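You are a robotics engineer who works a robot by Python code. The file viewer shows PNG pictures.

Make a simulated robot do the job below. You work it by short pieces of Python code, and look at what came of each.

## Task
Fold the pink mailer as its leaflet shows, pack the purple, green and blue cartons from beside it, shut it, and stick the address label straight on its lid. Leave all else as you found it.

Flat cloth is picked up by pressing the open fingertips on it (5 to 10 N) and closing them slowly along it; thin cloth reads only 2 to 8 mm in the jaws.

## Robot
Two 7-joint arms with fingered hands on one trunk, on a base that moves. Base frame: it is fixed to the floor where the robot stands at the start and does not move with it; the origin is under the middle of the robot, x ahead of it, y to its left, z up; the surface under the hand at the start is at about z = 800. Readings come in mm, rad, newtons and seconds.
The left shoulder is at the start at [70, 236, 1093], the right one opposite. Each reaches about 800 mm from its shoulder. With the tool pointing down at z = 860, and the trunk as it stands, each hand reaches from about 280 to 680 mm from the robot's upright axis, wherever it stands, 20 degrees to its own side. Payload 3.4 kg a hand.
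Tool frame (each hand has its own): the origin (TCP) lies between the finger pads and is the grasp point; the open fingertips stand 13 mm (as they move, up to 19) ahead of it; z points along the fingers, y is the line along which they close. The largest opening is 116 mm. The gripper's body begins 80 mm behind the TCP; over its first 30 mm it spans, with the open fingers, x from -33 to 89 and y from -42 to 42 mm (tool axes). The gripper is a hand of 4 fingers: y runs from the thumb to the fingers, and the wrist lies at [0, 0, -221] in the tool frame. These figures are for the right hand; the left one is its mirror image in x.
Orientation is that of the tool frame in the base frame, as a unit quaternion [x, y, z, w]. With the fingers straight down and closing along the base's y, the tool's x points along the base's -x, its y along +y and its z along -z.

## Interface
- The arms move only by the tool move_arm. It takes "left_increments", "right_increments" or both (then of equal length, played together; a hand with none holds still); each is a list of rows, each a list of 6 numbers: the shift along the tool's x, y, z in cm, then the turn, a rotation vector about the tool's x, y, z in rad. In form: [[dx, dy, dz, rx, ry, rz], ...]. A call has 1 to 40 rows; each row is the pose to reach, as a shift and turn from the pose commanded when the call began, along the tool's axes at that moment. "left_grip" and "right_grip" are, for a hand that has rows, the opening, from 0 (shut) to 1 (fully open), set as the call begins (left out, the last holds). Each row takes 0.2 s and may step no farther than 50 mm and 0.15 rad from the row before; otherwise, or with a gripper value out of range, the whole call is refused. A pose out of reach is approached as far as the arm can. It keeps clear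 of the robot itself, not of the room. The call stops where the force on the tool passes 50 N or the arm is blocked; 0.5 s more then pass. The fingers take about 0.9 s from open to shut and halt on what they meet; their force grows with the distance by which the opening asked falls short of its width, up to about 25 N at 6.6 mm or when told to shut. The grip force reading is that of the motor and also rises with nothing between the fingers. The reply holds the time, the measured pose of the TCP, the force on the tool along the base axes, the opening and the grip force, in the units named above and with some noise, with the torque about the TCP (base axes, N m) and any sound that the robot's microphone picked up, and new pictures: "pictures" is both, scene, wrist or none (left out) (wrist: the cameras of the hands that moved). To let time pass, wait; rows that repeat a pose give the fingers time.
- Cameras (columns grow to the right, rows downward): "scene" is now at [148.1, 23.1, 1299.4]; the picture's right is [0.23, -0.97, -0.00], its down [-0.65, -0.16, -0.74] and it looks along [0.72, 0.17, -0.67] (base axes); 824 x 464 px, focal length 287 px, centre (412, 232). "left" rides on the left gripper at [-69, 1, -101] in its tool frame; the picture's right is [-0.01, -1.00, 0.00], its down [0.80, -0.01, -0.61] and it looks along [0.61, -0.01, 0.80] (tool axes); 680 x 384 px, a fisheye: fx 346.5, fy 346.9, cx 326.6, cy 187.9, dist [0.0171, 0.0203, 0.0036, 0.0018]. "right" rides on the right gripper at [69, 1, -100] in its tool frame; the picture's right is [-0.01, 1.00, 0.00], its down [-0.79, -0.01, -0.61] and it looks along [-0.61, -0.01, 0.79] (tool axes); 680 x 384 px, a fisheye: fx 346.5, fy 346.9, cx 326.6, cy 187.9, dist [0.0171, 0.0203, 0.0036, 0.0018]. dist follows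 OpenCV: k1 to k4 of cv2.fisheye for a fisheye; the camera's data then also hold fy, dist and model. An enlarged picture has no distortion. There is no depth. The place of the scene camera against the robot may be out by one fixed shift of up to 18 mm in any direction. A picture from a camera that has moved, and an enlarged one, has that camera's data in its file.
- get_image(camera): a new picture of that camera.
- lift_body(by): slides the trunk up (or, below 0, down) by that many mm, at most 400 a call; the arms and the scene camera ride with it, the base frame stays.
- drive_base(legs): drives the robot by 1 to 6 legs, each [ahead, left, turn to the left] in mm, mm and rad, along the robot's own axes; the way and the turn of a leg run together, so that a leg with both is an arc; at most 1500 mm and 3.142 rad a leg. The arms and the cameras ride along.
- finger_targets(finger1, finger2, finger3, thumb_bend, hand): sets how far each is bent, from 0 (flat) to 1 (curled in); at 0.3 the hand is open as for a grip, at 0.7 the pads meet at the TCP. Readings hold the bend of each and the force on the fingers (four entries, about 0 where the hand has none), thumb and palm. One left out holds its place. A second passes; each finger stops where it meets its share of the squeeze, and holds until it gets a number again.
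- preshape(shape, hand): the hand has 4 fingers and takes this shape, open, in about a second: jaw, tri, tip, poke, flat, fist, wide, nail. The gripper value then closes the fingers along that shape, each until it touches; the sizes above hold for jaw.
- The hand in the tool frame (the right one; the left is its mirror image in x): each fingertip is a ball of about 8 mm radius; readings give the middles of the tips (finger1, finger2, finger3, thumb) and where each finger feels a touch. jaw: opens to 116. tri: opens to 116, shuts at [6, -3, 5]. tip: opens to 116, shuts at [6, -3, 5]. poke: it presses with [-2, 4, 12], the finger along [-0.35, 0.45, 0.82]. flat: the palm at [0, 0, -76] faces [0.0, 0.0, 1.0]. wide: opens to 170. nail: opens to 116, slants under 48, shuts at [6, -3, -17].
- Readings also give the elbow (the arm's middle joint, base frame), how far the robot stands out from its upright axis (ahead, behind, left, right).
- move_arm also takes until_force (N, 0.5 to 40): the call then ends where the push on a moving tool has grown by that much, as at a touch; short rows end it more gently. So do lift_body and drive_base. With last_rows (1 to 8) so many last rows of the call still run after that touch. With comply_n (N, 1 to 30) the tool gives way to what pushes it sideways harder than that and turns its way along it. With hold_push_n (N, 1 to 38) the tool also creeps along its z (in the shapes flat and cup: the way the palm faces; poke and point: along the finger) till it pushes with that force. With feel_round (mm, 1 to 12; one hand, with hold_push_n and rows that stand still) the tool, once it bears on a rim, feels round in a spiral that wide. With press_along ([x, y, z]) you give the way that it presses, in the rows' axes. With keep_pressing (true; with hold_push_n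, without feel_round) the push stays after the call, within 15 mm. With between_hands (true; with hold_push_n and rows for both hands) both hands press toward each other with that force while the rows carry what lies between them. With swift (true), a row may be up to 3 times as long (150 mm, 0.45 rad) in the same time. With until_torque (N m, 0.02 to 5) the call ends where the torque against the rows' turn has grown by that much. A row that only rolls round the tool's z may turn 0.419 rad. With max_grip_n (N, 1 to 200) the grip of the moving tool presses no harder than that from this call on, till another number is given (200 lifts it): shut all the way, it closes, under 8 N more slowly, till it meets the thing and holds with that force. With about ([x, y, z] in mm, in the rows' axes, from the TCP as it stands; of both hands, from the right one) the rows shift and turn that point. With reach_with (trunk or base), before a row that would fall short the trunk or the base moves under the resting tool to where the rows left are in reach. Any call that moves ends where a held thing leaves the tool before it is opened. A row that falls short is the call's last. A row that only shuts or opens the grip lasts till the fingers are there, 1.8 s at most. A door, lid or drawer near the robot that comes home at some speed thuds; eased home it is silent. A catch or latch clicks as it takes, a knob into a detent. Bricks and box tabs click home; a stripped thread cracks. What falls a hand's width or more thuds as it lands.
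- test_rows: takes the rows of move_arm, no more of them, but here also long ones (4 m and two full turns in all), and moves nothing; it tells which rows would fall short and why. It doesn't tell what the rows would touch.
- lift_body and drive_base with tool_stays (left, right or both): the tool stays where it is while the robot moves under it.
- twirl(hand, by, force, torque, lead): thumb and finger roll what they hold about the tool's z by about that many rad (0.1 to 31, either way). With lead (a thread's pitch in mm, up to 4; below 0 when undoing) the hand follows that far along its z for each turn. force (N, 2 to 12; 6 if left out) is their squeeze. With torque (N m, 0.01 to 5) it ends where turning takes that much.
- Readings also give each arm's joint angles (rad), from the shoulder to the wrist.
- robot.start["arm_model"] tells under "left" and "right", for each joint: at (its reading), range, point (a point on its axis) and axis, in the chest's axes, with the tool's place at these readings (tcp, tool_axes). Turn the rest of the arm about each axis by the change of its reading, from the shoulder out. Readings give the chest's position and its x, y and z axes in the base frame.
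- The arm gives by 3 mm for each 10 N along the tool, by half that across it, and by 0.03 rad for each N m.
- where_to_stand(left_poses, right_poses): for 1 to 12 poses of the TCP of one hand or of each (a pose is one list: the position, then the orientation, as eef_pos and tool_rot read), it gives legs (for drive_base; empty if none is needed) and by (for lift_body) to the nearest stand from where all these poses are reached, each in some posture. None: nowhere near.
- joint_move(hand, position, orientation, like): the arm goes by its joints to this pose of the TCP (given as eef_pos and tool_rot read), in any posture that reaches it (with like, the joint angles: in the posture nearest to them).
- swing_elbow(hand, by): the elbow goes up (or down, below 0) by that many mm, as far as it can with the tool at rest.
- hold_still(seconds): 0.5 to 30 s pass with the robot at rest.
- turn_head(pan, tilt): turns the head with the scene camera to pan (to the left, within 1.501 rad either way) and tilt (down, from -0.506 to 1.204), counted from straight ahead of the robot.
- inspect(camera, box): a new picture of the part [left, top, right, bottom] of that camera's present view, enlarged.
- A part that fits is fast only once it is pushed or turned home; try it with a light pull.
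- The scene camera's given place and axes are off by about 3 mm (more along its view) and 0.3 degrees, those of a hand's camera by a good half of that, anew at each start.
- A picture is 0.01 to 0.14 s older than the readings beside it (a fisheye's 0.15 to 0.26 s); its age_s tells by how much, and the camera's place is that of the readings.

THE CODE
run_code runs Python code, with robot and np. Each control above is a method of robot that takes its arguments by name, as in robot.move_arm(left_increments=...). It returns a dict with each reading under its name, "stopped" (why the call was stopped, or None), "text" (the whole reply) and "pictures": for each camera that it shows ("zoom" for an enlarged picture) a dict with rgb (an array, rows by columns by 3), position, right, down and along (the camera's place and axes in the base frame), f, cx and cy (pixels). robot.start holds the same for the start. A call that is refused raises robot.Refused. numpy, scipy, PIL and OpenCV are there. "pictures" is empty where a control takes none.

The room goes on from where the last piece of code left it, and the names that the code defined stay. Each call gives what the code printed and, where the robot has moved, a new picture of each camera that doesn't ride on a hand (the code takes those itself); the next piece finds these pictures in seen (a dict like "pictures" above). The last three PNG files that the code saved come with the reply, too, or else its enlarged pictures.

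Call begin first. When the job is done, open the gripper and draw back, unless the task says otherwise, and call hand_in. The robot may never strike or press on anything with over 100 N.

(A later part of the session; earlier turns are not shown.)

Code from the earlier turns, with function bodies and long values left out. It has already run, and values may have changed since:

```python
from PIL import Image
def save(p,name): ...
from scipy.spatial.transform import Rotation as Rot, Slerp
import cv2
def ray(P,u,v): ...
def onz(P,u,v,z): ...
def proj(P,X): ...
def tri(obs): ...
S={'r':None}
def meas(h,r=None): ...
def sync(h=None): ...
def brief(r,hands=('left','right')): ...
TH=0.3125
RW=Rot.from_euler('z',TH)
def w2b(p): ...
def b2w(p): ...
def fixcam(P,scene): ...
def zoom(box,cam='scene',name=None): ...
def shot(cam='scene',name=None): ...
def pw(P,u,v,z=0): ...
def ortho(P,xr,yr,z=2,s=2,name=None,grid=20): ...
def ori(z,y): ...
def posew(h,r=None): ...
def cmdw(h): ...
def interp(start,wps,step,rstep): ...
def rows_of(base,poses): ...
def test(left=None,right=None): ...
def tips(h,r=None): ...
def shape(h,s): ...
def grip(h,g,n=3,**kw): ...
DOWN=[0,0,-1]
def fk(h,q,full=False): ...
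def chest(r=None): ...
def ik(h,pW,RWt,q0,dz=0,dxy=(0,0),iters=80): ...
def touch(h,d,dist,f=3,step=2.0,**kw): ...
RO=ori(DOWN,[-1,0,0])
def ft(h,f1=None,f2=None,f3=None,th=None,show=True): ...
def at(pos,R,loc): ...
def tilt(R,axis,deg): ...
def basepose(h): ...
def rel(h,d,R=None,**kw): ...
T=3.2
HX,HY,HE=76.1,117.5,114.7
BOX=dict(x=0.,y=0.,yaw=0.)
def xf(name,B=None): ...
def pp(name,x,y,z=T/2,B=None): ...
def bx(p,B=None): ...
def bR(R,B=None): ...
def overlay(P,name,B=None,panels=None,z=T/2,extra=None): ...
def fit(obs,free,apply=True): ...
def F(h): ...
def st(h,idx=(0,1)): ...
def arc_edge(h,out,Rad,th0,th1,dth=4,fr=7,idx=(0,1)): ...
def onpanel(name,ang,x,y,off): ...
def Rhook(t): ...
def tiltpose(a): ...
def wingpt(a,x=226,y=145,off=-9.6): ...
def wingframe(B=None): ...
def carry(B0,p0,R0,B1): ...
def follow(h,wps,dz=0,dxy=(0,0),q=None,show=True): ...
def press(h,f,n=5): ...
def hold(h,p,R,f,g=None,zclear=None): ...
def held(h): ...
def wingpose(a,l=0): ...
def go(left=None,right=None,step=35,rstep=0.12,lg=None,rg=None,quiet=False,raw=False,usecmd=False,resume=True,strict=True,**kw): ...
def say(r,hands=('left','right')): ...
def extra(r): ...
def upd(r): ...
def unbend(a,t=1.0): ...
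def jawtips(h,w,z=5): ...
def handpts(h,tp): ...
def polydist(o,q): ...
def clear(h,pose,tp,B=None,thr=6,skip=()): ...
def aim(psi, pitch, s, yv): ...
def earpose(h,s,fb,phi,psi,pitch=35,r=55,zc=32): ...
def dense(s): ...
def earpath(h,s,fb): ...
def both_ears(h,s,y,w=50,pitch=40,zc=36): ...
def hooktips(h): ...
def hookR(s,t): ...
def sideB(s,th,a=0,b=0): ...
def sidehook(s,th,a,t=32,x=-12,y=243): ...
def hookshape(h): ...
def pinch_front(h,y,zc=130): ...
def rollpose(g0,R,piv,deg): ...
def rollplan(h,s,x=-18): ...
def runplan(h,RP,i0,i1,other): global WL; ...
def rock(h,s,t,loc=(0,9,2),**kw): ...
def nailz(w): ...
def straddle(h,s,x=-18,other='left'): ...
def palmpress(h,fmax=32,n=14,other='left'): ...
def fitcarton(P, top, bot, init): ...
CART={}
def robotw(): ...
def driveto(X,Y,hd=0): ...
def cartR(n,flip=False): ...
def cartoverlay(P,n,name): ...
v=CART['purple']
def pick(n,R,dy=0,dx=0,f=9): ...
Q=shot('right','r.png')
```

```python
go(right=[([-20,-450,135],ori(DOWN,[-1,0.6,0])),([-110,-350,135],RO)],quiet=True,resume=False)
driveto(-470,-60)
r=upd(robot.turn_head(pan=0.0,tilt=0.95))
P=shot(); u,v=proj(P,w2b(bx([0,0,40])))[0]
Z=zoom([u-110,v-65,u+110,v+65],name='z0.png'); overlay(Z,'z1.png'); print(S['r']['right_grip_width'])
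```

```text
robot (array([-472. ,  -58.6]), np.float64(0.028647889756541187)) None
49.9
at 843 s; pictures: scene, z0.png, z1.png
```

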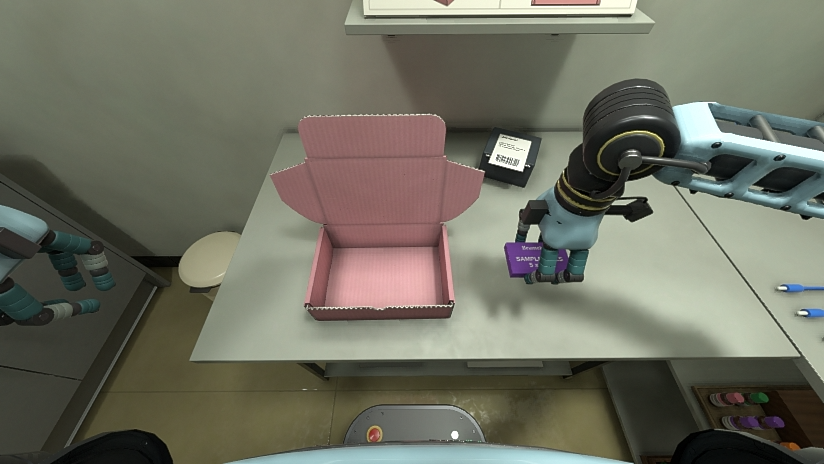

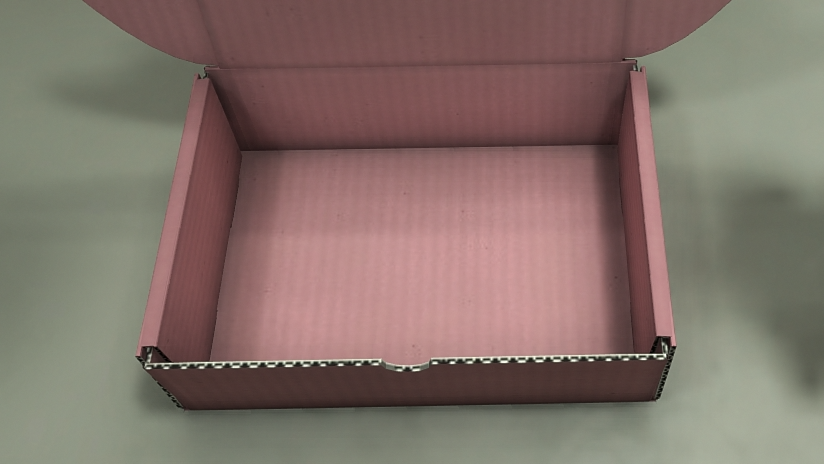

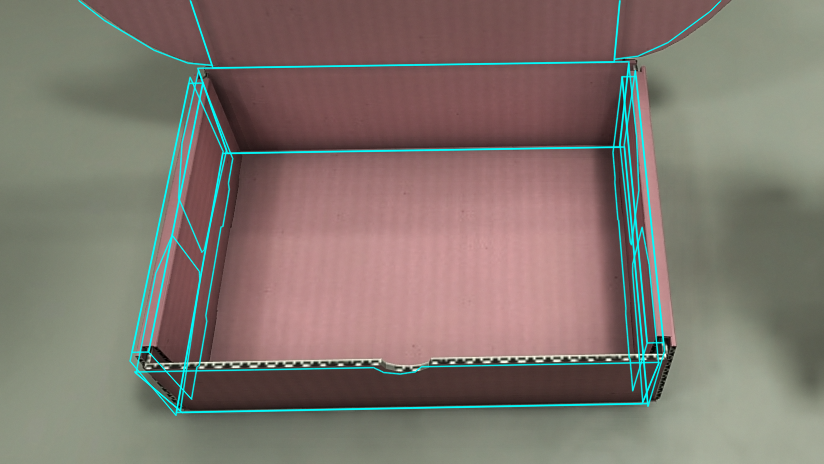

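```python
fit([(Z,'front',(-148.9,HE,T/2),(145,366)),(Z,'front',(-148.9,-HE,T/2),(665,357)),(Z,'front',(-76.1,HE,0),(184,409)),(Z,'front',(-76.1,-HE,0),(655,401)),(Z,'back',(148.9,HE,T/2),(206,66)),(Z,'back',(148.9,-HE,T/2),(635,60)),(Z,'base',(74.6,108,T),(241,151)),(Z,'base',(74.6,-108,T),(617,145))],['x','y','yaw','front','back'])
def place(n,x,y,zsurf):
    R=bR(RO); v=CART[n]; w=v[4]
    print(clear('right',(bx([x,y,zsurf+14]),R),jawtips('right',w+8),thr=8))
    t=test(right=[(bx([x,y,135]),R),(bx([x,y,zsurf+10]),R)]); assert 'every row' in t['text']
    go(right=(bx([x,y,135]),R),quiet=True,resume=False)
    go(right=(bx([x,y,zsurf+24]),R),step=15,resume=False)
    r=go(right=(bx([x,y,zsurf+6]),R),step=1.2,until_force=2.5,resume=False)
    r=grip('right',(w+7)/116,n=4,max_grip_n=200); sync('right'); say(r,['right'])
    go(right=(bx([x,y,zsurf+40]),R),step=8,quiet=True)
    go(right=(bx([x,y,135]),R),step=25,quiet=True)
place('purple',4,41,3.2)
go(right=([-110,-300,140],RO),quiet=True)
Z=zoom([u-110,v-65,u+110,v+65],name='z0.png')
```

```text
{'x': -91.8, 'y': 1.0, 'yaw': 1.3, 'front': 85.4, 'back': 84.7} res mm [-0.6 -0.   0.7 -0.2  2.9  1.  -3.2  0.8 -0.7 -0.   0.3 -0.2  2.2 -0.4 -1.6 -0.3]
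base/tip0:1 base/tip3:1 base/tip1:1 table/tip0:4
every row is in reach
right fingertips at the last pose, as now bent (base frame): [[485.0, 139.0, 809.0], [473.0, 175.0, 809.0], [535.0, 196.0, 809.0], [547.0, 161.0, 810.0]]
t=847.7 stop=
 right p=[-87.8  41.6  28.1] z=[-0. -0. -1.] y=[-1.   -0.02  0.  ] F=[ 0.4 -0.3 -0.7] w=49.6 ff=[8.5, 8.6, 9.0, 0.0, 8.2, 0.1] [[18.9, 26.5, 4.4], [-19.2, 25.9, 3.3], [-19.0, -27.7, 5.1], [17.7, -28.6, 5.0]]
t=850.9 stop=stopped in row 13 (right hand): the force on the tool changed by as much as was asked; the
 right p=[-88.8  42.3  17. ] z=[ 0. -0. -1.] y=[-1.   -0.02 -0.  ] F=[-0.1  0.3 -0.4] w=49.9 ff=[8.5, 8.6, 8.9, 0.0, 8.2, 0.1] [[19.3, 25.6, 4.2], [-19.5, 26.3, 4.7], [-19.1, -27.5, 5.7], [18.6, -27.8, 5.1]]
t=852.5 stop=
 right p=[-88.9  42.2  16.6] z=[ 0. -0. -1.] y=[-1.   -0.02 -0.  ] F=[0.2 0.2 0.6] w=60.7 ff=[0.0, 0.0, 0.1, 0.0, 0.3, 0.0] [None, None, None, [21.1, -43.5, 13.2]]
at 857 s; pictures: scene, z0.png
```

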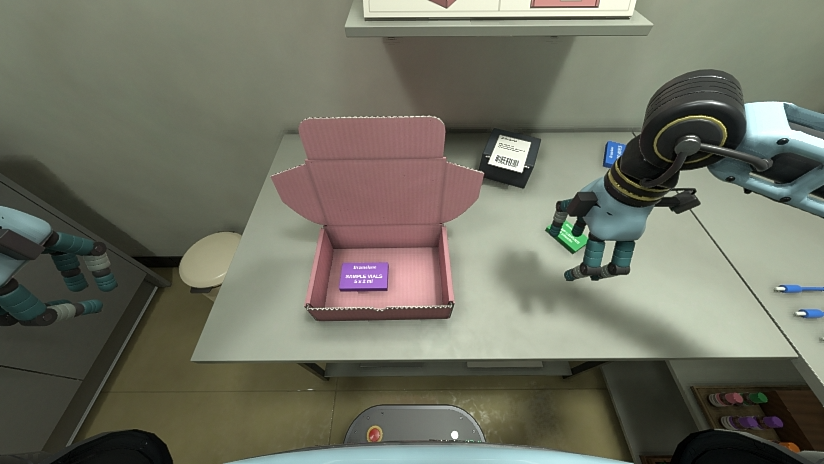

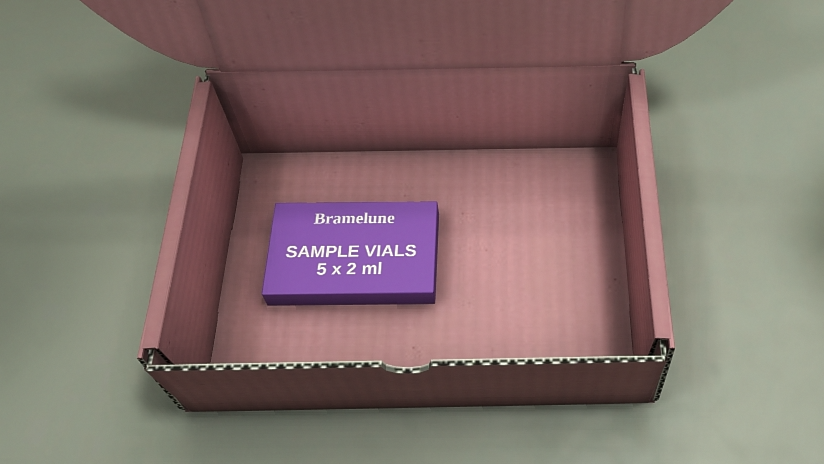

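```python
v=CART['green']
t=test(right=[([v[0],v[1],70],cartR('green')),([v[0],v[1],13],cartR('green'))]); assert 'every row' in t['text']
go(right=([v[0],v[1],70],cartR('green')),rg=80/116)
upd(robot.hold_still(seconds=0.5))
Q=shot('right'); cartoverlay(Q,'green','r.png')
```

```text
every row is in reach
right fingertips at the last pose, as now bent (base frame): [[697.0, -197.0, 808.0], [720.0, -167.0, 808.0], [781.0, -215.0, 807.0], [758.0, -244.0, 807.0]]
t=859.8 stop=
 right p=[  15.6 -381.6   70.2] z=[ 0. -0. -1.] y=[-0.56  0.83 -0.  ] F=[0.2 0.2 0.6] w=78.6 ff=[0.1, 0.0, 0.0, 0.0, 0.1, 0.0]
at 860 s; pictures: scene, r.png
```

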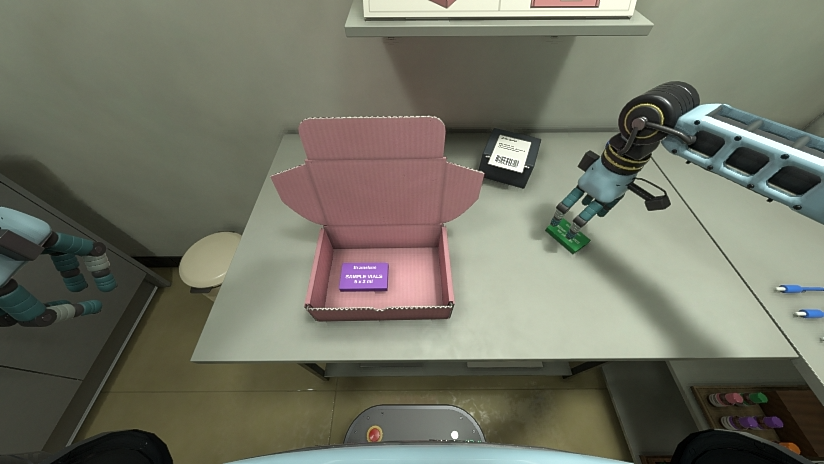

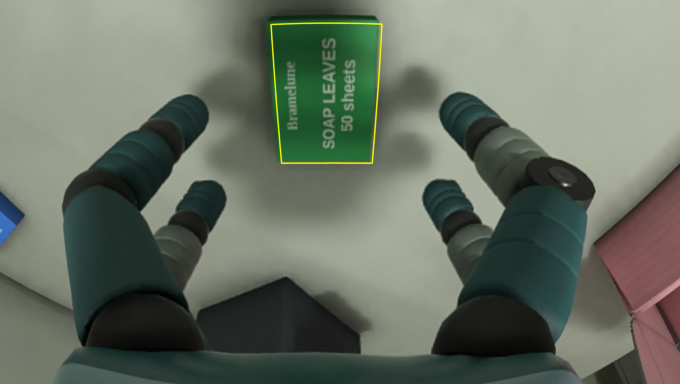

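```python
r=pick('green',cartR('green'),dy=-1)
assert 40<r['right_grip_width']<52
go(right=[([-100,-330,135],RO)],quiet=True,resume=False)
place('green',4,-47,3.2)
go(right=([-110,-330,150],RO),quiet=True)
P=shot(); u,v=proj(P,w2b(bx([0,0,40])))[0]
Z=zoom([u-110,v-65,u+110,v+65],name='z0.png')
v=CART['blue']
def bpose(p,R): 
    return [float(a) for a in np.r_[w2b(p),(RW*R).as_quat()]]
r=robot.where_to_stand(right_poses=[bpose([v[0],v[1],13],cartR('blue')),bpose([v[0],v[1],100],cartR('blue'))]); print(r['text'])
```

```text
t=865.0 stop=stopped in row 11 (right hand): the force on the tool changed by as much as was asked; the
 right p=[  14.3 -384.4   13.5] z=[ 0. -0. -1.] y=[-0.55  0.83 -0.  ] F=[ 0.1 -0.   1.1] w=73.4 ff=[0.3, 0.2, 0.5, 0.1, 0.5, 0.1] [None, None, [-19.0, -48.9, 12.8], [20.4, -49.4, 13.2]]
t=867.8 stop=
 right p=[  13.  -386.1   13.2] z=[-0. -0. -1.] y=[-0.55  0.83  0.  ] F=[ 1.1 -1.3  0.4] w=45.1 ff=[7.7, 8.1, 7.9, 0.1, 7.8, 0.0] [[19.5, 24.4, 5.3], [-19.0, 24.8, 4.0], [-19.1, -24.6, 3.7], [17.9, -24.0, 4.6]]
t=869.1 stop=
 right p=[  16.2 -384.3   37.3] z=[-0. -0. -1.] y=[-0.55  0.83  0.  ] F=[-0.6 -0.5  0.1] w=45.1 ff=[7.7, 7.8, 7.7, 0.1, 7.6, 0.0] [[18.7, 24.4, 4.4], [-19.3, 25.0, 3.8], [-19.8, -25.2, 4.1], [18.2, -23.9, 3.2]]
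t=870.6 stop=
 right p=[  15.5 -382.6  131.1] z=[ 0.  0. -1.] y=[-0.55  0.83  0.  ] F=[ 0.3  0.3 -1.4] w=45.1 ff=[7.6, 7.8, 7.6, 0.0, 7.8, 0.1] [[18.7, 24.9, 4.3], [-19.2, 25.5, 4.4], [-18.0, -24.7, 4.1], [18.3, -24.3, 3.8]]
base/tip0:1 base/tip3:1 base/tip1:1 table/tip0:4
every row is in reach
right fingertips at the last pose, as now bent (base frame): [[516.0, 57.0, 810.0], [504.0, 93.0, 810.0], [560.0, 113.0, 810.0], [572.0, 78.0, 810.0]]
t=877.8 stop=
 right p=[-87.  -45.5  26.6] z=[ 0. -0. -1.] y=[-1.   -0.03 -0.  ] F=[-0.5 -0.  -0.1] w=45.2 ff=[7.5, 7.6, 7.5, 0.1, 7.7, 0.1] [[18.7, 25.0, 4.1], [-18.8, 24.6, 4.2], [-19.2, -25.6, 4.0], [18.1, -25.6, 4.0]]
t=880.7 stop=stopped in row 12 (right hand): the force on the tool changed by as much as was asked; the
 right p=[-86.6 -47.5  16.9] z=[ 0. -0. -1.] y=[-1.   -0.02 -0.  ] F=[ 0.5 -0.5  1.8] w=45.2 ff=[8.5, 8.8, 7.5, 0.1, 7.9, 0.1] [[19.1, 25.5, 4.9], [-18.9, 24.5, 5.7], [-19.1, -24.6, 4.1], [17.8, -25.7, 4.5]]
t=882.3 stop=
 right p=[-87.2 -44.9  15.8] z=[ 0. -0. -1.] y=[-1.   -0.02 -0.  ] F=[-0.7 -0.5  0.5] w=54.8 ff=[0.2, 0.4, 0.0, 0.1, 0.1, 0.1] [None, [-20.5, 39.2, 13.2], None, None]
legs: [[0.0, -375.0, 0.0], [0.0, 0.0, 1.047]]
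by: 0.0
at 887 s; pictures: scene, z0.png
```

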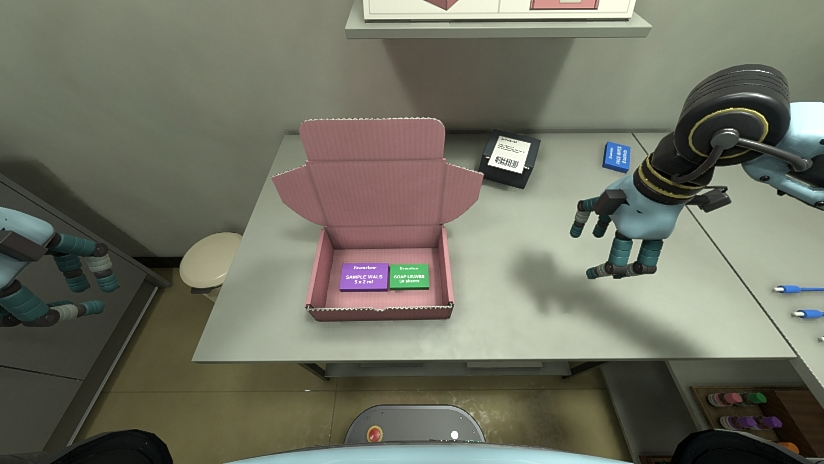

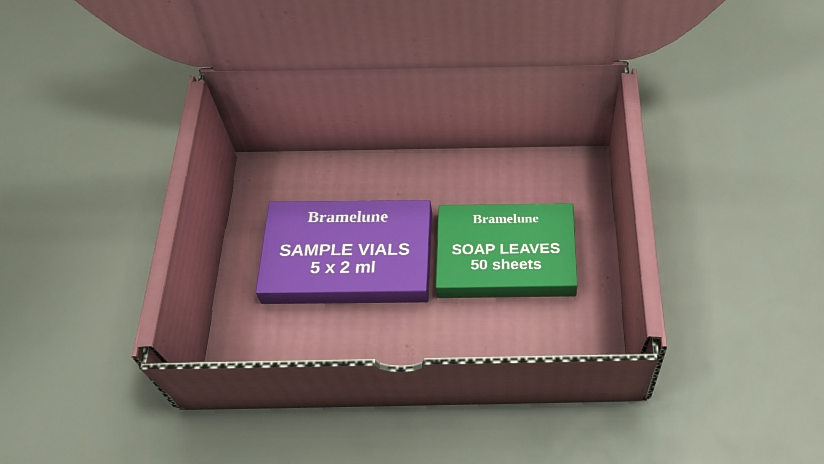

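```python
P0=shot(name='s0.png')
r=upd(robot.turn_head(pan=-0.8,tilt=1.1)); P1=shot(name='s1.png')
for uv in [(325,379),(566,379),(587,381),(345,444),(484,444),(412,405),(375,407)]:
    print(uv,pw(P0,*uv,z=-800),pw(P0,*uv,z=-650),pw(P0,*uv,z=-550))
print(pw(P0,799,356),S['r']['stands out'])
```

```text
(325, 379) [-146.   306.2 -800. ] [-168.1  265.2 -650. ] [-182.8  237.9 -550. ]
(566, 379) [-142.3 -687.4 -800. ] [-164.8 -615.  -650. ] [-179.8 -566.7 -550. ]
(587, 381) [-149.4 -771.4 -800. ] [-171.1 -689.4 -650. ] [-185.6 -634.7 -550. ]
(345, 444) [-361.   193.7 -800. ] [-358.6  165.5 -650. ] [-356.9  146.8 -550. ]
(484, 444) [-359.2 -318.6 -800. ] [-356.9 -288.2 -650. ] [-355.4 -268.  -550. ]
(412, 405) [-236.7  -52.8 -800. ] [-248.4  -52.8 -650. ] [-256.3  -52.8 -550. ]
(375, 407) [-244.    92.3 -800. ] [-254.9   75.8 -650. ] [-262.2   64.7 -550. ]
[-226.  -704.2    0. ] [424.0, 263.0, 564.0, 563.0]
at 889 s; pictures: scene, s0.png, s1.png
```

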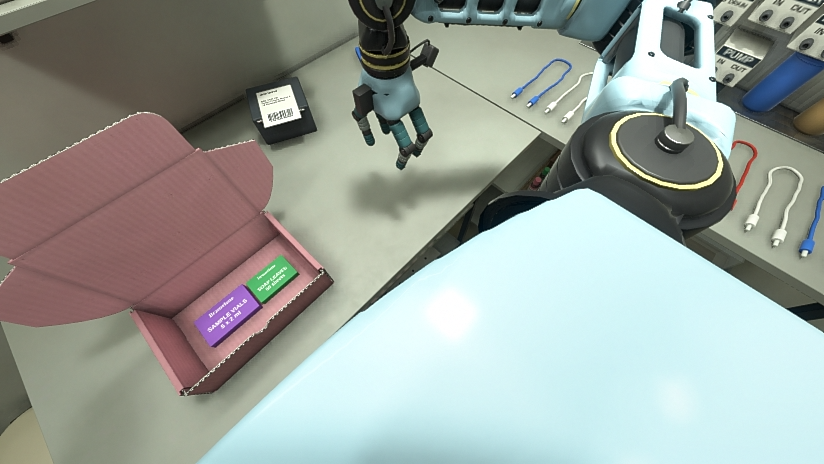

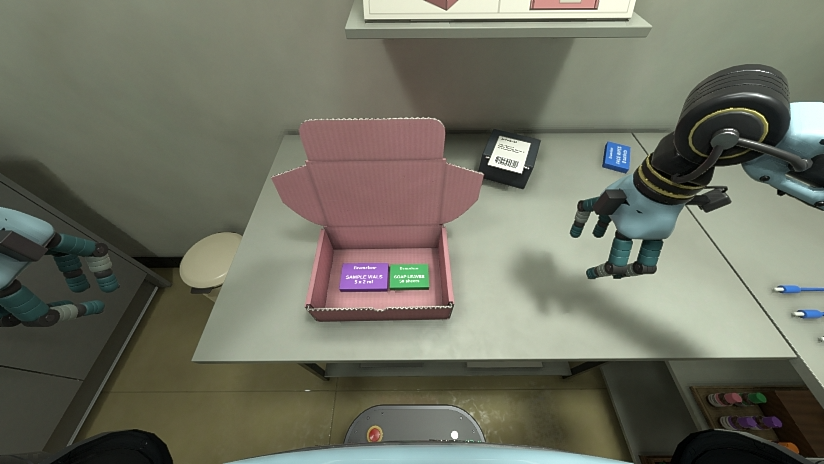

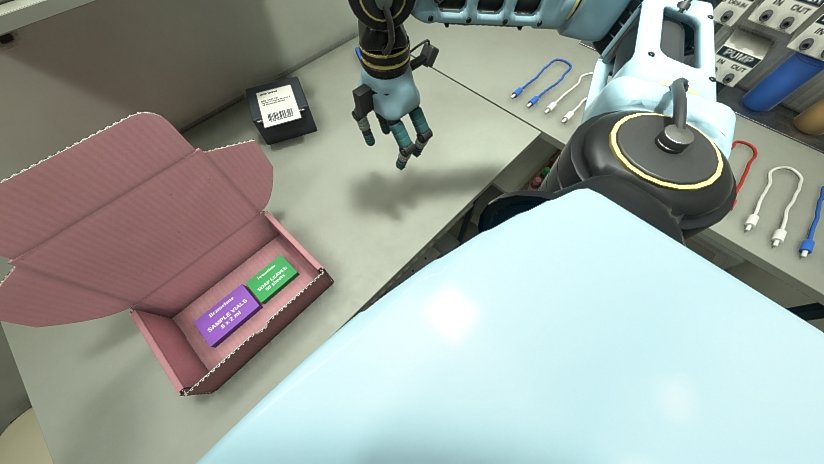

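```python
print(pw(P1,700,115),pw(P1,760,120))
p,h=robotw()
go(right=([p[0]+460,p[1]-320,170],ori(DOWN,[-0.7,0.7,0])),quiet=True); print(S['r']['stands out'],b2w(S['r']['right_elbow']))
upd(robot.turn_head(pan=-0.6,tilt=0.8))
driveto(-470,-250,0)
P=shot(name='s0.png')
```

```text
[ -478.2 -1019.9     0. ] [ -590.1 -1105.3     0. ]
[524.0, 263.0, 564.0, 546.0] [-270.6 -537.2  332. ]
robot (array([-467.2, -248.8]), np.float64(-0.14323944878270595)) None
at 894 s; pictures: scene, s0.png
```

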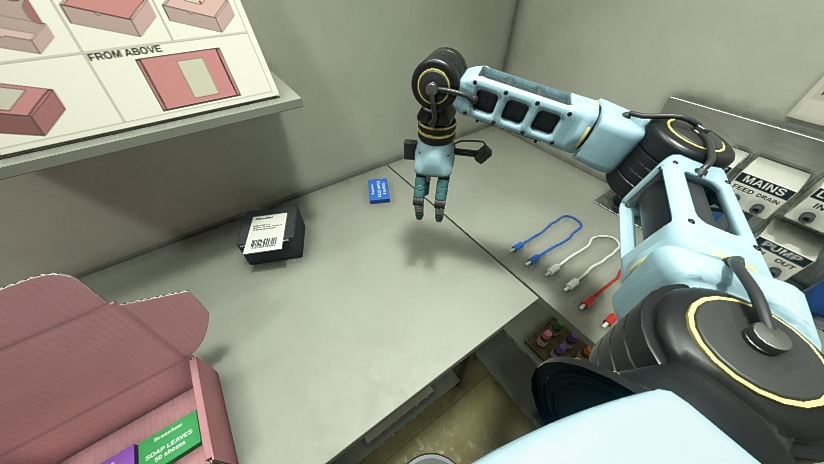

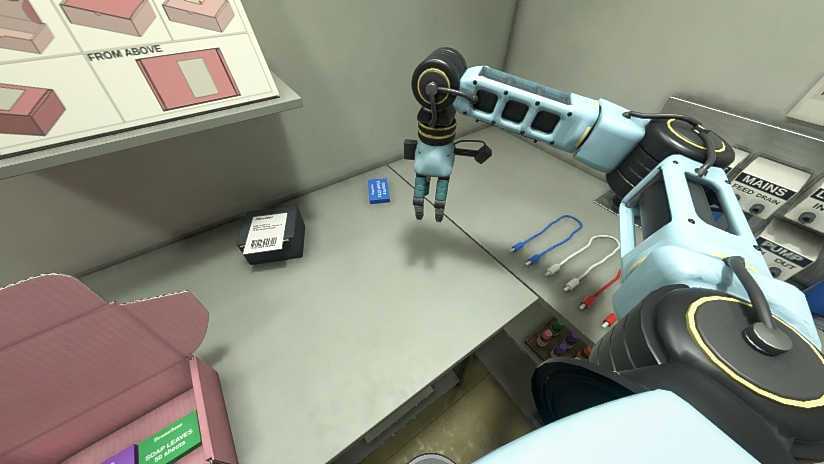

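```python
driveto(-467,-249,15)
driveto(-455,-378,35)
upd(robot.turn_head(pan=-0.7,tilt=0.7))
v=CART['blue']
for fl in (False,True):
    test(right=[([v[0]-120,v[1]+60,120],ori(DOWN,[-0.2,1,0]) if not fl else ori(DOWN,[-1,-0.2,0])),([v[0],v[1],70],cartR('blue',fl)),([v[0],v[1],12],cartR('blue',fl))])
P=shot(); cartoverlay(P,'blue','s0.png')
```

```text
robot (array([-469.8, -248.2]), np.float64(15.09743790169719)) None
robot (array([-452.5, -378.2]), np.float64(35.265552290302175)) None
every row is in reach
right fingertips at the last pose, as now bent (base frame): [[1034.0, -290.0, 808.0], [1071.0, -296.0, 808.0], [1062.0, -367.0, 807.0], [1025.0, -362.0, 808.0]]
every row is in reach
right fingertips at the last pose, as now bent (base frame): [[1062.0, -367.0, 808.0], [1024.0, -362.0, 808.0], [1034.0, -290.0, 807.0], [1070.0, -295.0, 808.0]]
at 899 s; pictures: scene, s0.png
```

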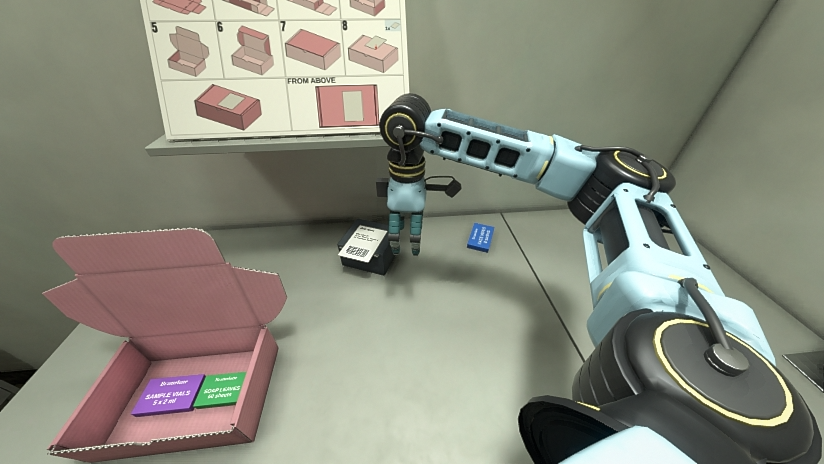

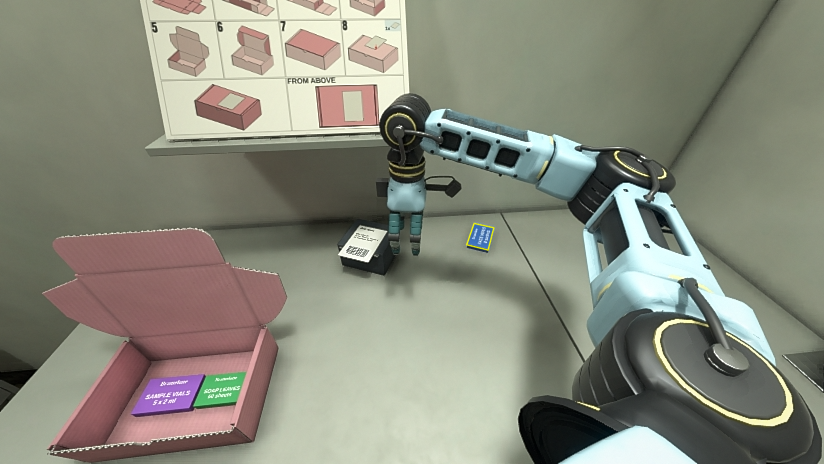

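```python
X,e=tri([(P0,346,31),(P,146,149)]); XL=b2w(X); print('shelf front left',XL,e)
print('shelf front right',pw(P0,651,28,z=XL[2]))
ZD1=zoom([325,210,410,285],name='z0.png')
ZL1=zoom([305,70,400,135],name='z1.png')
```

```text
shelf front left [177.8  52.5 332. ] [0.20620887267965538, 0.20620887267972007]
shelf front right [ 191.1 -431.1  332. ]
at 899 s; pictures: z0.png, z1.png
```

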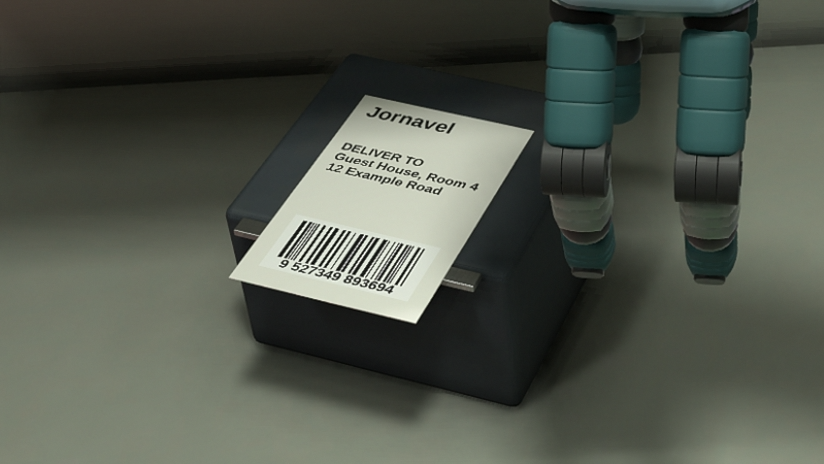

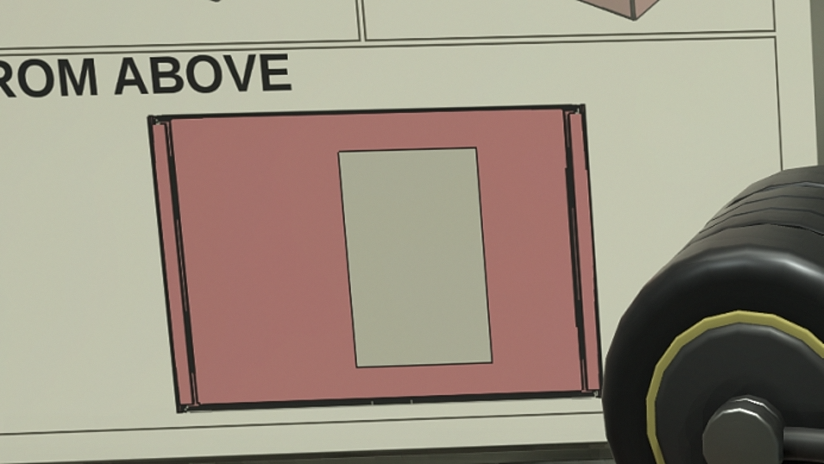

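```python
Hm=cv2.getPerspectiveTransform(np.float32([(148,116),(585,104),(602,397),(177,413)]),np.float32([(77.7,119),(77.7,-119),(-77.7,-119),(-77.7,119)]))
LC=cv2.perspectiveTransform(np.float32([[(338,152),(476,147),(492,362),(357,367)]]),Hm)[0]; print(LC,LC.mean(0))
v=CART['blue']
go(right=[([90,-540,130],ori(DOWN,[-0.2,1,0])),([v[0],v[1],70],cartR('blue'))],rg=85/116)
upd(robot.hold_still(seconds=0.5))
Q=shot('right'); cartoverlay(Q,'blue','r.png')
P=shot(); ZD2=zoom([325,210,410,285],name='z0.png')
```

```text
[[ 56.6  18.2]
 [ 57.1 -57.5]
 [-56.6 -58.2]
 [-56.6  17.3]] [  0.1 -20.1]
t=903.4 stop=
 right p=[ 272.5 -596.    69.5] z=[-0. -0. -1.] y=[ 0.43  0.9  -0.  ] F=[-1.   0.4 -0.1] w=84.0 ff=[0.0, 0.1, 0.1, 0.0, 0.0, 0.1]
at 904 s; pictures: scene, r.png, z0.png
```

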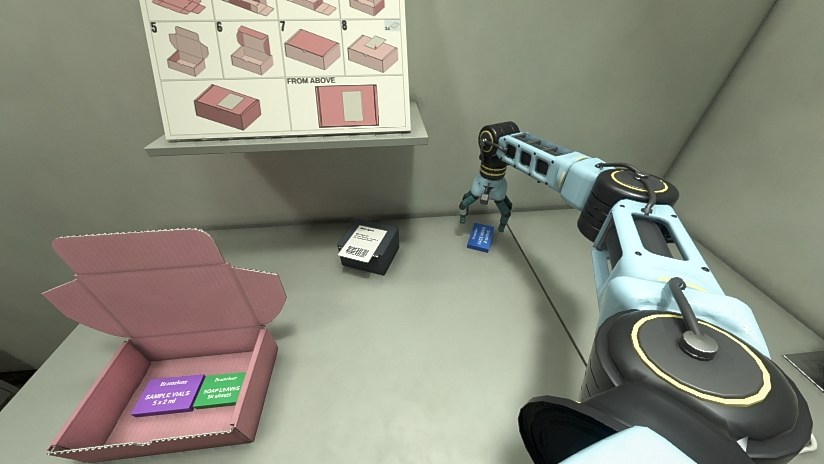

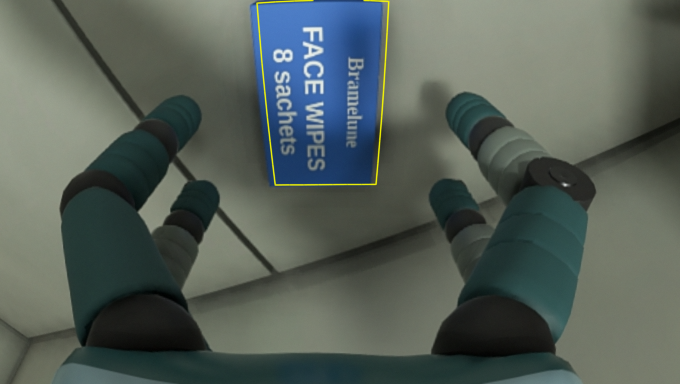

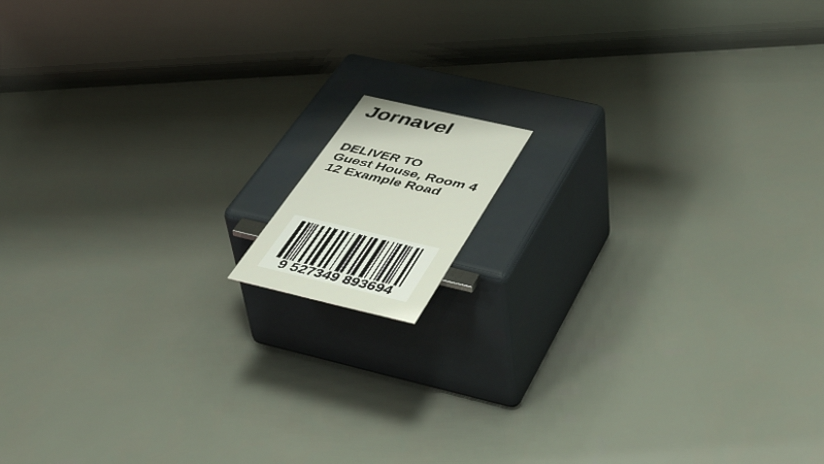

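```python
r=pick('blue',cartR('blue'),dy=-1.5)
assert 48<r['right_grip_width']<60
go(right=[([120,-560,140],None),([40,-450,150],ori(DOWN,[-1,0.1,0]))],resume=False)
Q=shot('right','r.png')
driveto(-467,-249,15)
driveto(-467,-249,0)
say(S['r'])
```

```text
t=908.5 stop=stopped in row 10 (right hand): the force on the tool changed by as much as was asked; the
 right p=[ 269.4 -597.6   12.9] z=[-0. -0. -1.] y=[ 0.43  0.9  -0.  ] F=[0.4 0.4 0.2] w=81.7 ff=[0.1, 0.0, 0.0, 0.2, 0.1, 0.0] 
t=912.0 stop=
 right p=[ 269.1 -597.    13.9] z=[-0. -0. -1.] y=[ 0.43  0.9  -0.  ] F=[-0.   0.5  0.5] w=52.1 ff=[7.9, 8.0, 7.3, 0.0, 8.5, 0.1] [[19.4, 30.8, 4.3], [-18.8, 29.8, 5.0], [-18.8, -28.0, 4.6], [18.0, -28.3, 3.6]]
t=913.2 stop=
 right p=[ 266.7 -596.5   37.6] z=[-0. -0. -1.] y=[ 0.43  0.9  -0.  ] F=[ 0.6 -1.1 -0.8] w=52.1 ff=[7.8, 7.9, 7.3, 0.0, 8.5, 0.1] [[18.7, 29.8, 4.2], [-19.1, 28.7, 4.3], [-19.5, -28.5, 3.4], [18.4, -27.8, 4.2]]
t=914.7 stop=
 right p=[ 269.1 -599.4  132.9] z=[ 0.  0. -1.] y=[0.43 0.9  0.  ] F=[ 0.8 -0.7 -0.8] w=52.1 ff=[7.8, 8.1, 7.3, 0.0, 8.4, 0.1] [[19.1, 29.8, 4.3], [-19.4, 29.0, 4.7], [-19.3, -28.3, 3.7], [17.9, -27.9, 3.7]]
t=919.4 stop=
 right p=[  39.  -451.5  151.5] z=[ 0. -0. -1.] y=[-1.   0.1 -0. ] F=[-0.8  0.6  0.4] w=52.1 ff=[7.6, 7.9, 7.2, 0.0, 8.4, 0.1] [[19.0, 30.3, 3.5], [-17.7, 28.9, 5.2], [-18.8, -28.2, 4.0], [18.1, -28.0, 3.9]]
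robot (array([-471.3, -252.4]), np.float64(14.524480106566365)) None
robot (array([-465.7, -246.7]), np.float64(0.08594366926962356)) None
t=923.6 stop=
 left p=[-196.5  158.8  190.5] z=[ 0. -0. -1.] y=[-1. -0.  0.] F=[ 0.2 -0.6  0.6] w=12.1 ff=[0.0, 0.0, 0.0, 0.0, 0.0, 0.0] 
 right p=[-102.2 -588.4  150.9] z=[ 0.  0. -1.] y=[-0.76  0.65 -0.  ] F=[-0.3 -0.4 -0.8] w=52.1 ff=[7.8, 7.8, 7.2, 0.0, 8.4, 0.0] [[19.5, 30.8, 4.6], [-18.9, 29.4, 5.0], [-18.7, -27.8, 3.5], [18.3, -27.5, 3.4]]
at 924 s; pictures: scene, r.png
```

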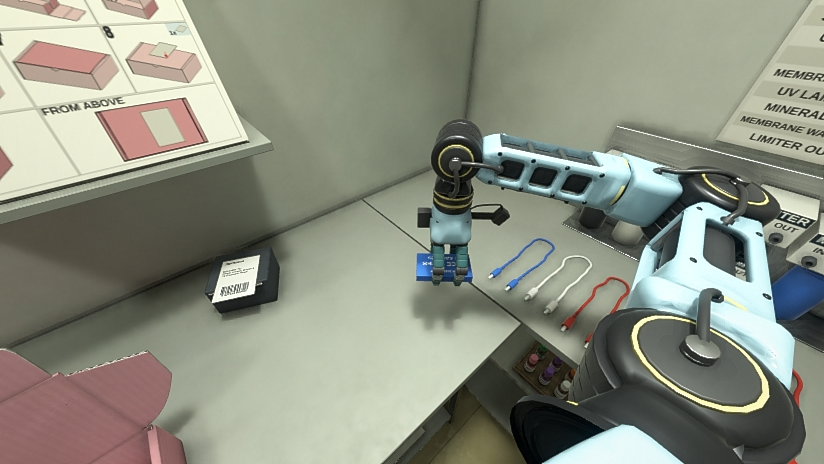

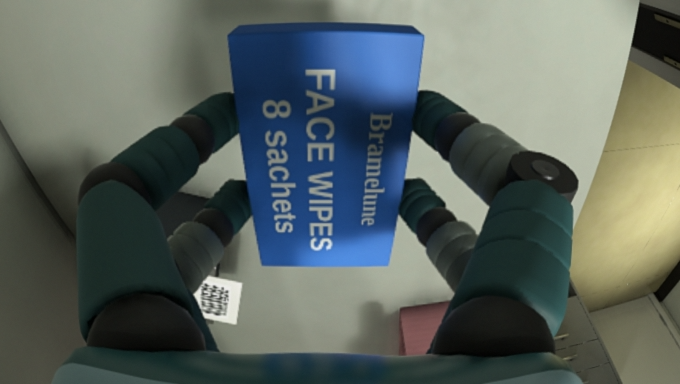

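```python
driveto(-490,-5,0)
upd(robot.turn_head(pan=0.0,tilt=0.9))
go(right=([-115,-300,145],RO),quiet=True,resume=False)
P=shot(); u,v=proj(P,w2b(bx([0,0,40])))[0]
Z=zoom([u-110,v-65,u+110,v+65]); overlay(Z,'z1.png',panels=['base','front','back','spineL','spineR'])
place('blue',4,-1,16.5)
go(right=([-130,-290,150],RO),quiet=True)
P=shot(); u,v=proj(P,w2b(bx([0,0,40])))[0]
Z=zoom([u-110,v-65,u+110,v+65],name='z0.png')
```

```text
robot (array([-490. ,   -3.9]), np.float64(0.37242256683503544)) None

every row is in reach
right fingertips at the last pose, as now bent (base frame): [[496.0, 99.0, 822.0], [483.0, 135.0, 822.0], [548.0, 158.0, 823.0], [560.0, 122.0, 823.0]]
t=933.6 stop=
 right p=[-87.4   0.9  40.4] z=[ 0. -0. -1.] y=[-1.   -0.02 -0.  ] F=[-0.2 -0.7  0.3] w=51.8 ff=[7.6, 7.7, 6.9, 0.1, 8.2, 0.0] [[19.1, 29.4, 4.3], [-18.6, 29.2, 4.6], [-18.9, -28.2, 4.3], [18.1, -28.4, 3.4]]
t=936.2 stop=stopped in row 11 (right hand): the force on the tool changed by as much as was asked; the
 right p=[-87.1   1.   33.1] z=[-0. -0. -1.] y=[-1.   -0.02  0.  ] F=[-0.6  0.1 -0.3] w=51.8 ff=[7.5, 8.2, 7.3, 0.0, 8.4, 0.1] [[18.8, 29.5, 4.3], [-18.0, 29.2, 5.2], [-19.6, -28.2, 4.4], [17.9, -27.4, 4.2]]
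t=937.8 stop=
 right p=[-87.1   1.   33.3] z=[-0. -0. -1.] y=[-1.   -0.02  0.  ] F=[-0.5 -0.5 -0.8] w=64.0 ff=[0.0, 0.0, 0.0, 0.0, 0.1, 0.0]
at 942 s; pictures: scene, z1.png, z0.png
```

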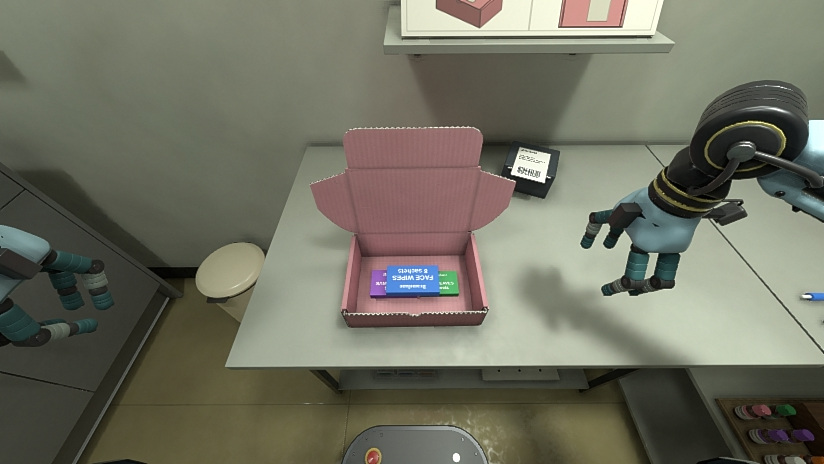

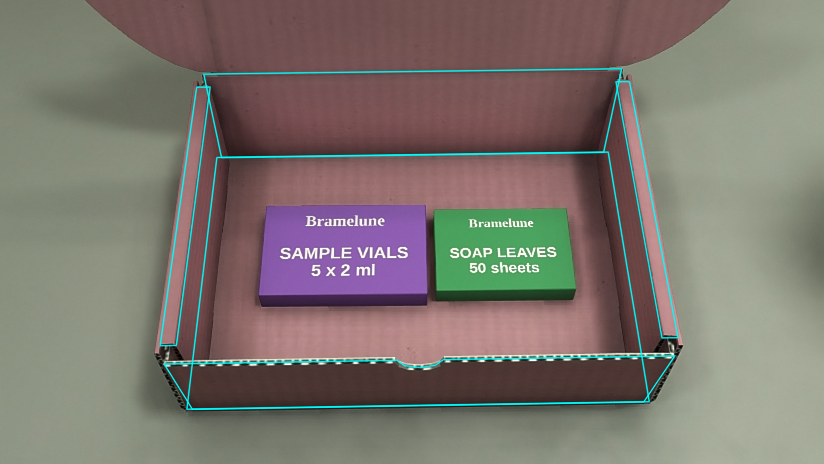

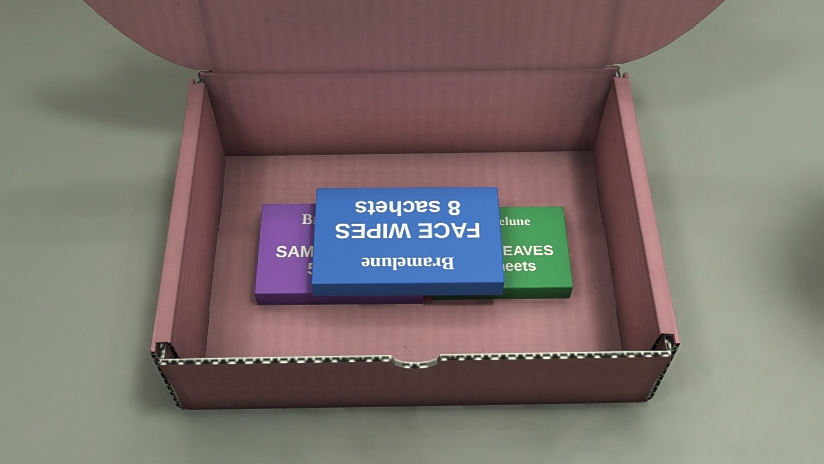

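```python
Z2=zoom([295,115,535,335],name='z0.png')
fit([(Z,'front',(-148.9,HE,T/2),(159,362)),(Z,'front',(-148.9,-HE,T/2),(670,353)),(Z,'front',(-76.1,HE,0),(184,408)),(Z,'front',(-76.1,-HE,0),(646,400)),(Z,'back',(148.9,HE,T/2),(200,72)),(Z,'back',(148.9,-HE,T/2),(619,66))],['x','y','yaw','front','back'])
overlay(Z2,'z1.png')
def clampR(s,out,tow): 
    z=[np.tan(np.radians(tow)),-s*np.tan(np.radians(out)),-1]; return bR(ori(z,[0,-s,0]))
for out,tow in ((0,25),(12,15),(15,20)):
    R=clampR(1,out,tow); p=at(bx([-25,115,38]),R,[0,0,4])
    print(out,tow,clear('left',p,jawtips('left',8),thr=5))
    test(left=[(bx([-100,300,160]),ori(DOWN,[-1,-1,0])),(p[0]-R.apply([0,0,70]),R),p])
def tuckpinch(s,phi,B=None,d=38,y=86,flip=False):
    B=dict(B or BOX,tuck=phi); Rm,t=xf('tuck',B)
    R=ori(Rm@np.array([0,-s*1.,0]),Rm@np.array([0,0,1. if flip else -1.]))
    return at(pp('tuck',296.6+d,s*y,T/2,B),R,[0,0,4]),B
for fl in (False,True):
    for phi in (0,45,80,95):
        ps,B=tuckpinch(-1,phi,flip=fl); print(fl,phi,ps[0],clear('right',ps,jawtips('right',3),B,thr=6,skip=('tuck',)))
    test(right=[(bx([0,-300,220]),bR(hookR(-1,45))if not fl else clampR(-1,45,0)),tuckpinch(-1,0,y=150,flip=fl)[0]]+[tuckpinch(-1,a,flip=fl)[0] for a in (0,45,95)])
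```

```text
{'x': -90.6, 'y': 1.0, 'yaw': 1.3, 'front': 84.7, 'back': 85.7} res mm [ 0.3 -0.3  0.9  0.1  2.2  0.2 -2.9  0.5 -0.3 -0.2 -0.3  0.2]
0 25 earFL/tip0:2 earFL/tip1:2 earFL/tip3:3 sideL/tip3:-0 sideL/tip2:-0 sideL/dist3:4 innerL/tip0:-2 innerL/tip1:-2 innerL/dist0:1
left hand would fall short: row 2, 3 (row 2: joint 4 at its end (1 is at the shoulder); short by 186.0 mm and 0.855 rad; another posture of the arm reaches the last pose; with reach_with the robot looks for a place from which the rows are in reach)
left fingertips at the last pose, as now bent (base frame): [[448.0, 211.0, 829.0], [480.0, 222.0, 845.0], [471.0, 249.0, 844.0], [439.0, 236.0, 829.0]]
12 15 earFL/tip0:2 earFL/tip1:2 earFL/tip3:2 sideL/tip2:-1 sideL/tip3:-1 sideL/dist3:4 innerL/tip0:-2 innerL/tip1:-2 innerL/dist0:0
left hand would fall short: row 2 (row 2: joint 4 at its end (1 is at the shoulder); short by 113.0 mm and 0.506 rad; another posture of the arm reaches the last pose; with reach_with the robot looks for a place from which the rows are in reach)
left fingertips at the last pose, as now bent (base frame): [[446.0, 210.0, 835.0], [480.0, 222.0, 845.0], [473.0, 249.0, 838.0], [438.0, 236.0, 829.0]]
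15 20 earFL/tip0:2 earFL/tip1:2 earFL/tip3:2 sideL/tip2:-1 sideL/tip3:-1 sideL/dist3:4 innerL/tip1:-3 innerL/tip0:-3 innerL/dist1:-0
left hand would fall short: row 2, 3 (row 2: joint 4 at its end (1 is at the shoulder); short by 151.0 mm and 0.716 rad; another posture of the arm reaches the last pose; with reach_with the robot looks for a place from which the rows are in reach)
left fingertips at the last pose, as now bent (base frame): [[446.0, 210.0, 834.0], [479.0, 222.0, 847.0], [473.0, 249.0, 839.0], [439.0, 236.0, 827.0]]
False 0 [  6.9 -86.8 259.4] 
False 45 [-20.7 -87.4 250.3] 
False 80 [-32.8 -87.7 230.9] 
False 95 [-33.9 -87.7 221. ] wingR/palm:1 wingR/knuckle2:3 wingR/prox2:4
every row is in reach
right fingertips at the last pose, as now bent (base frame): [[582.0, 59.0, 1060.0], [617.0, 72.0, 1060.0], [619.0, 72.0, 980.0], [583.0, 60.0, 980.0]]
True 0 [  6.9 -86.8 259.4] wingR/cam:2
True 45 [-20.7 -87.4 250.3] 
True 80 [-32.8 -87.7 230.9] 
True 95 [-33.9 -87.7 221. ] wingR/palm:1 wingR/knuckle0:3 wingR/prox0:4
every row is in reach
right fingertips at the last pose, as now bent (base frame): [[618.0, 73.0, 980.0], [582.0, 60.0, 980.0], [582.0, 59.0, 1060.0], [616.0, 72.0, 1060.0]]
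at 942 s; pictures: scene, z0.png, z1.png
```

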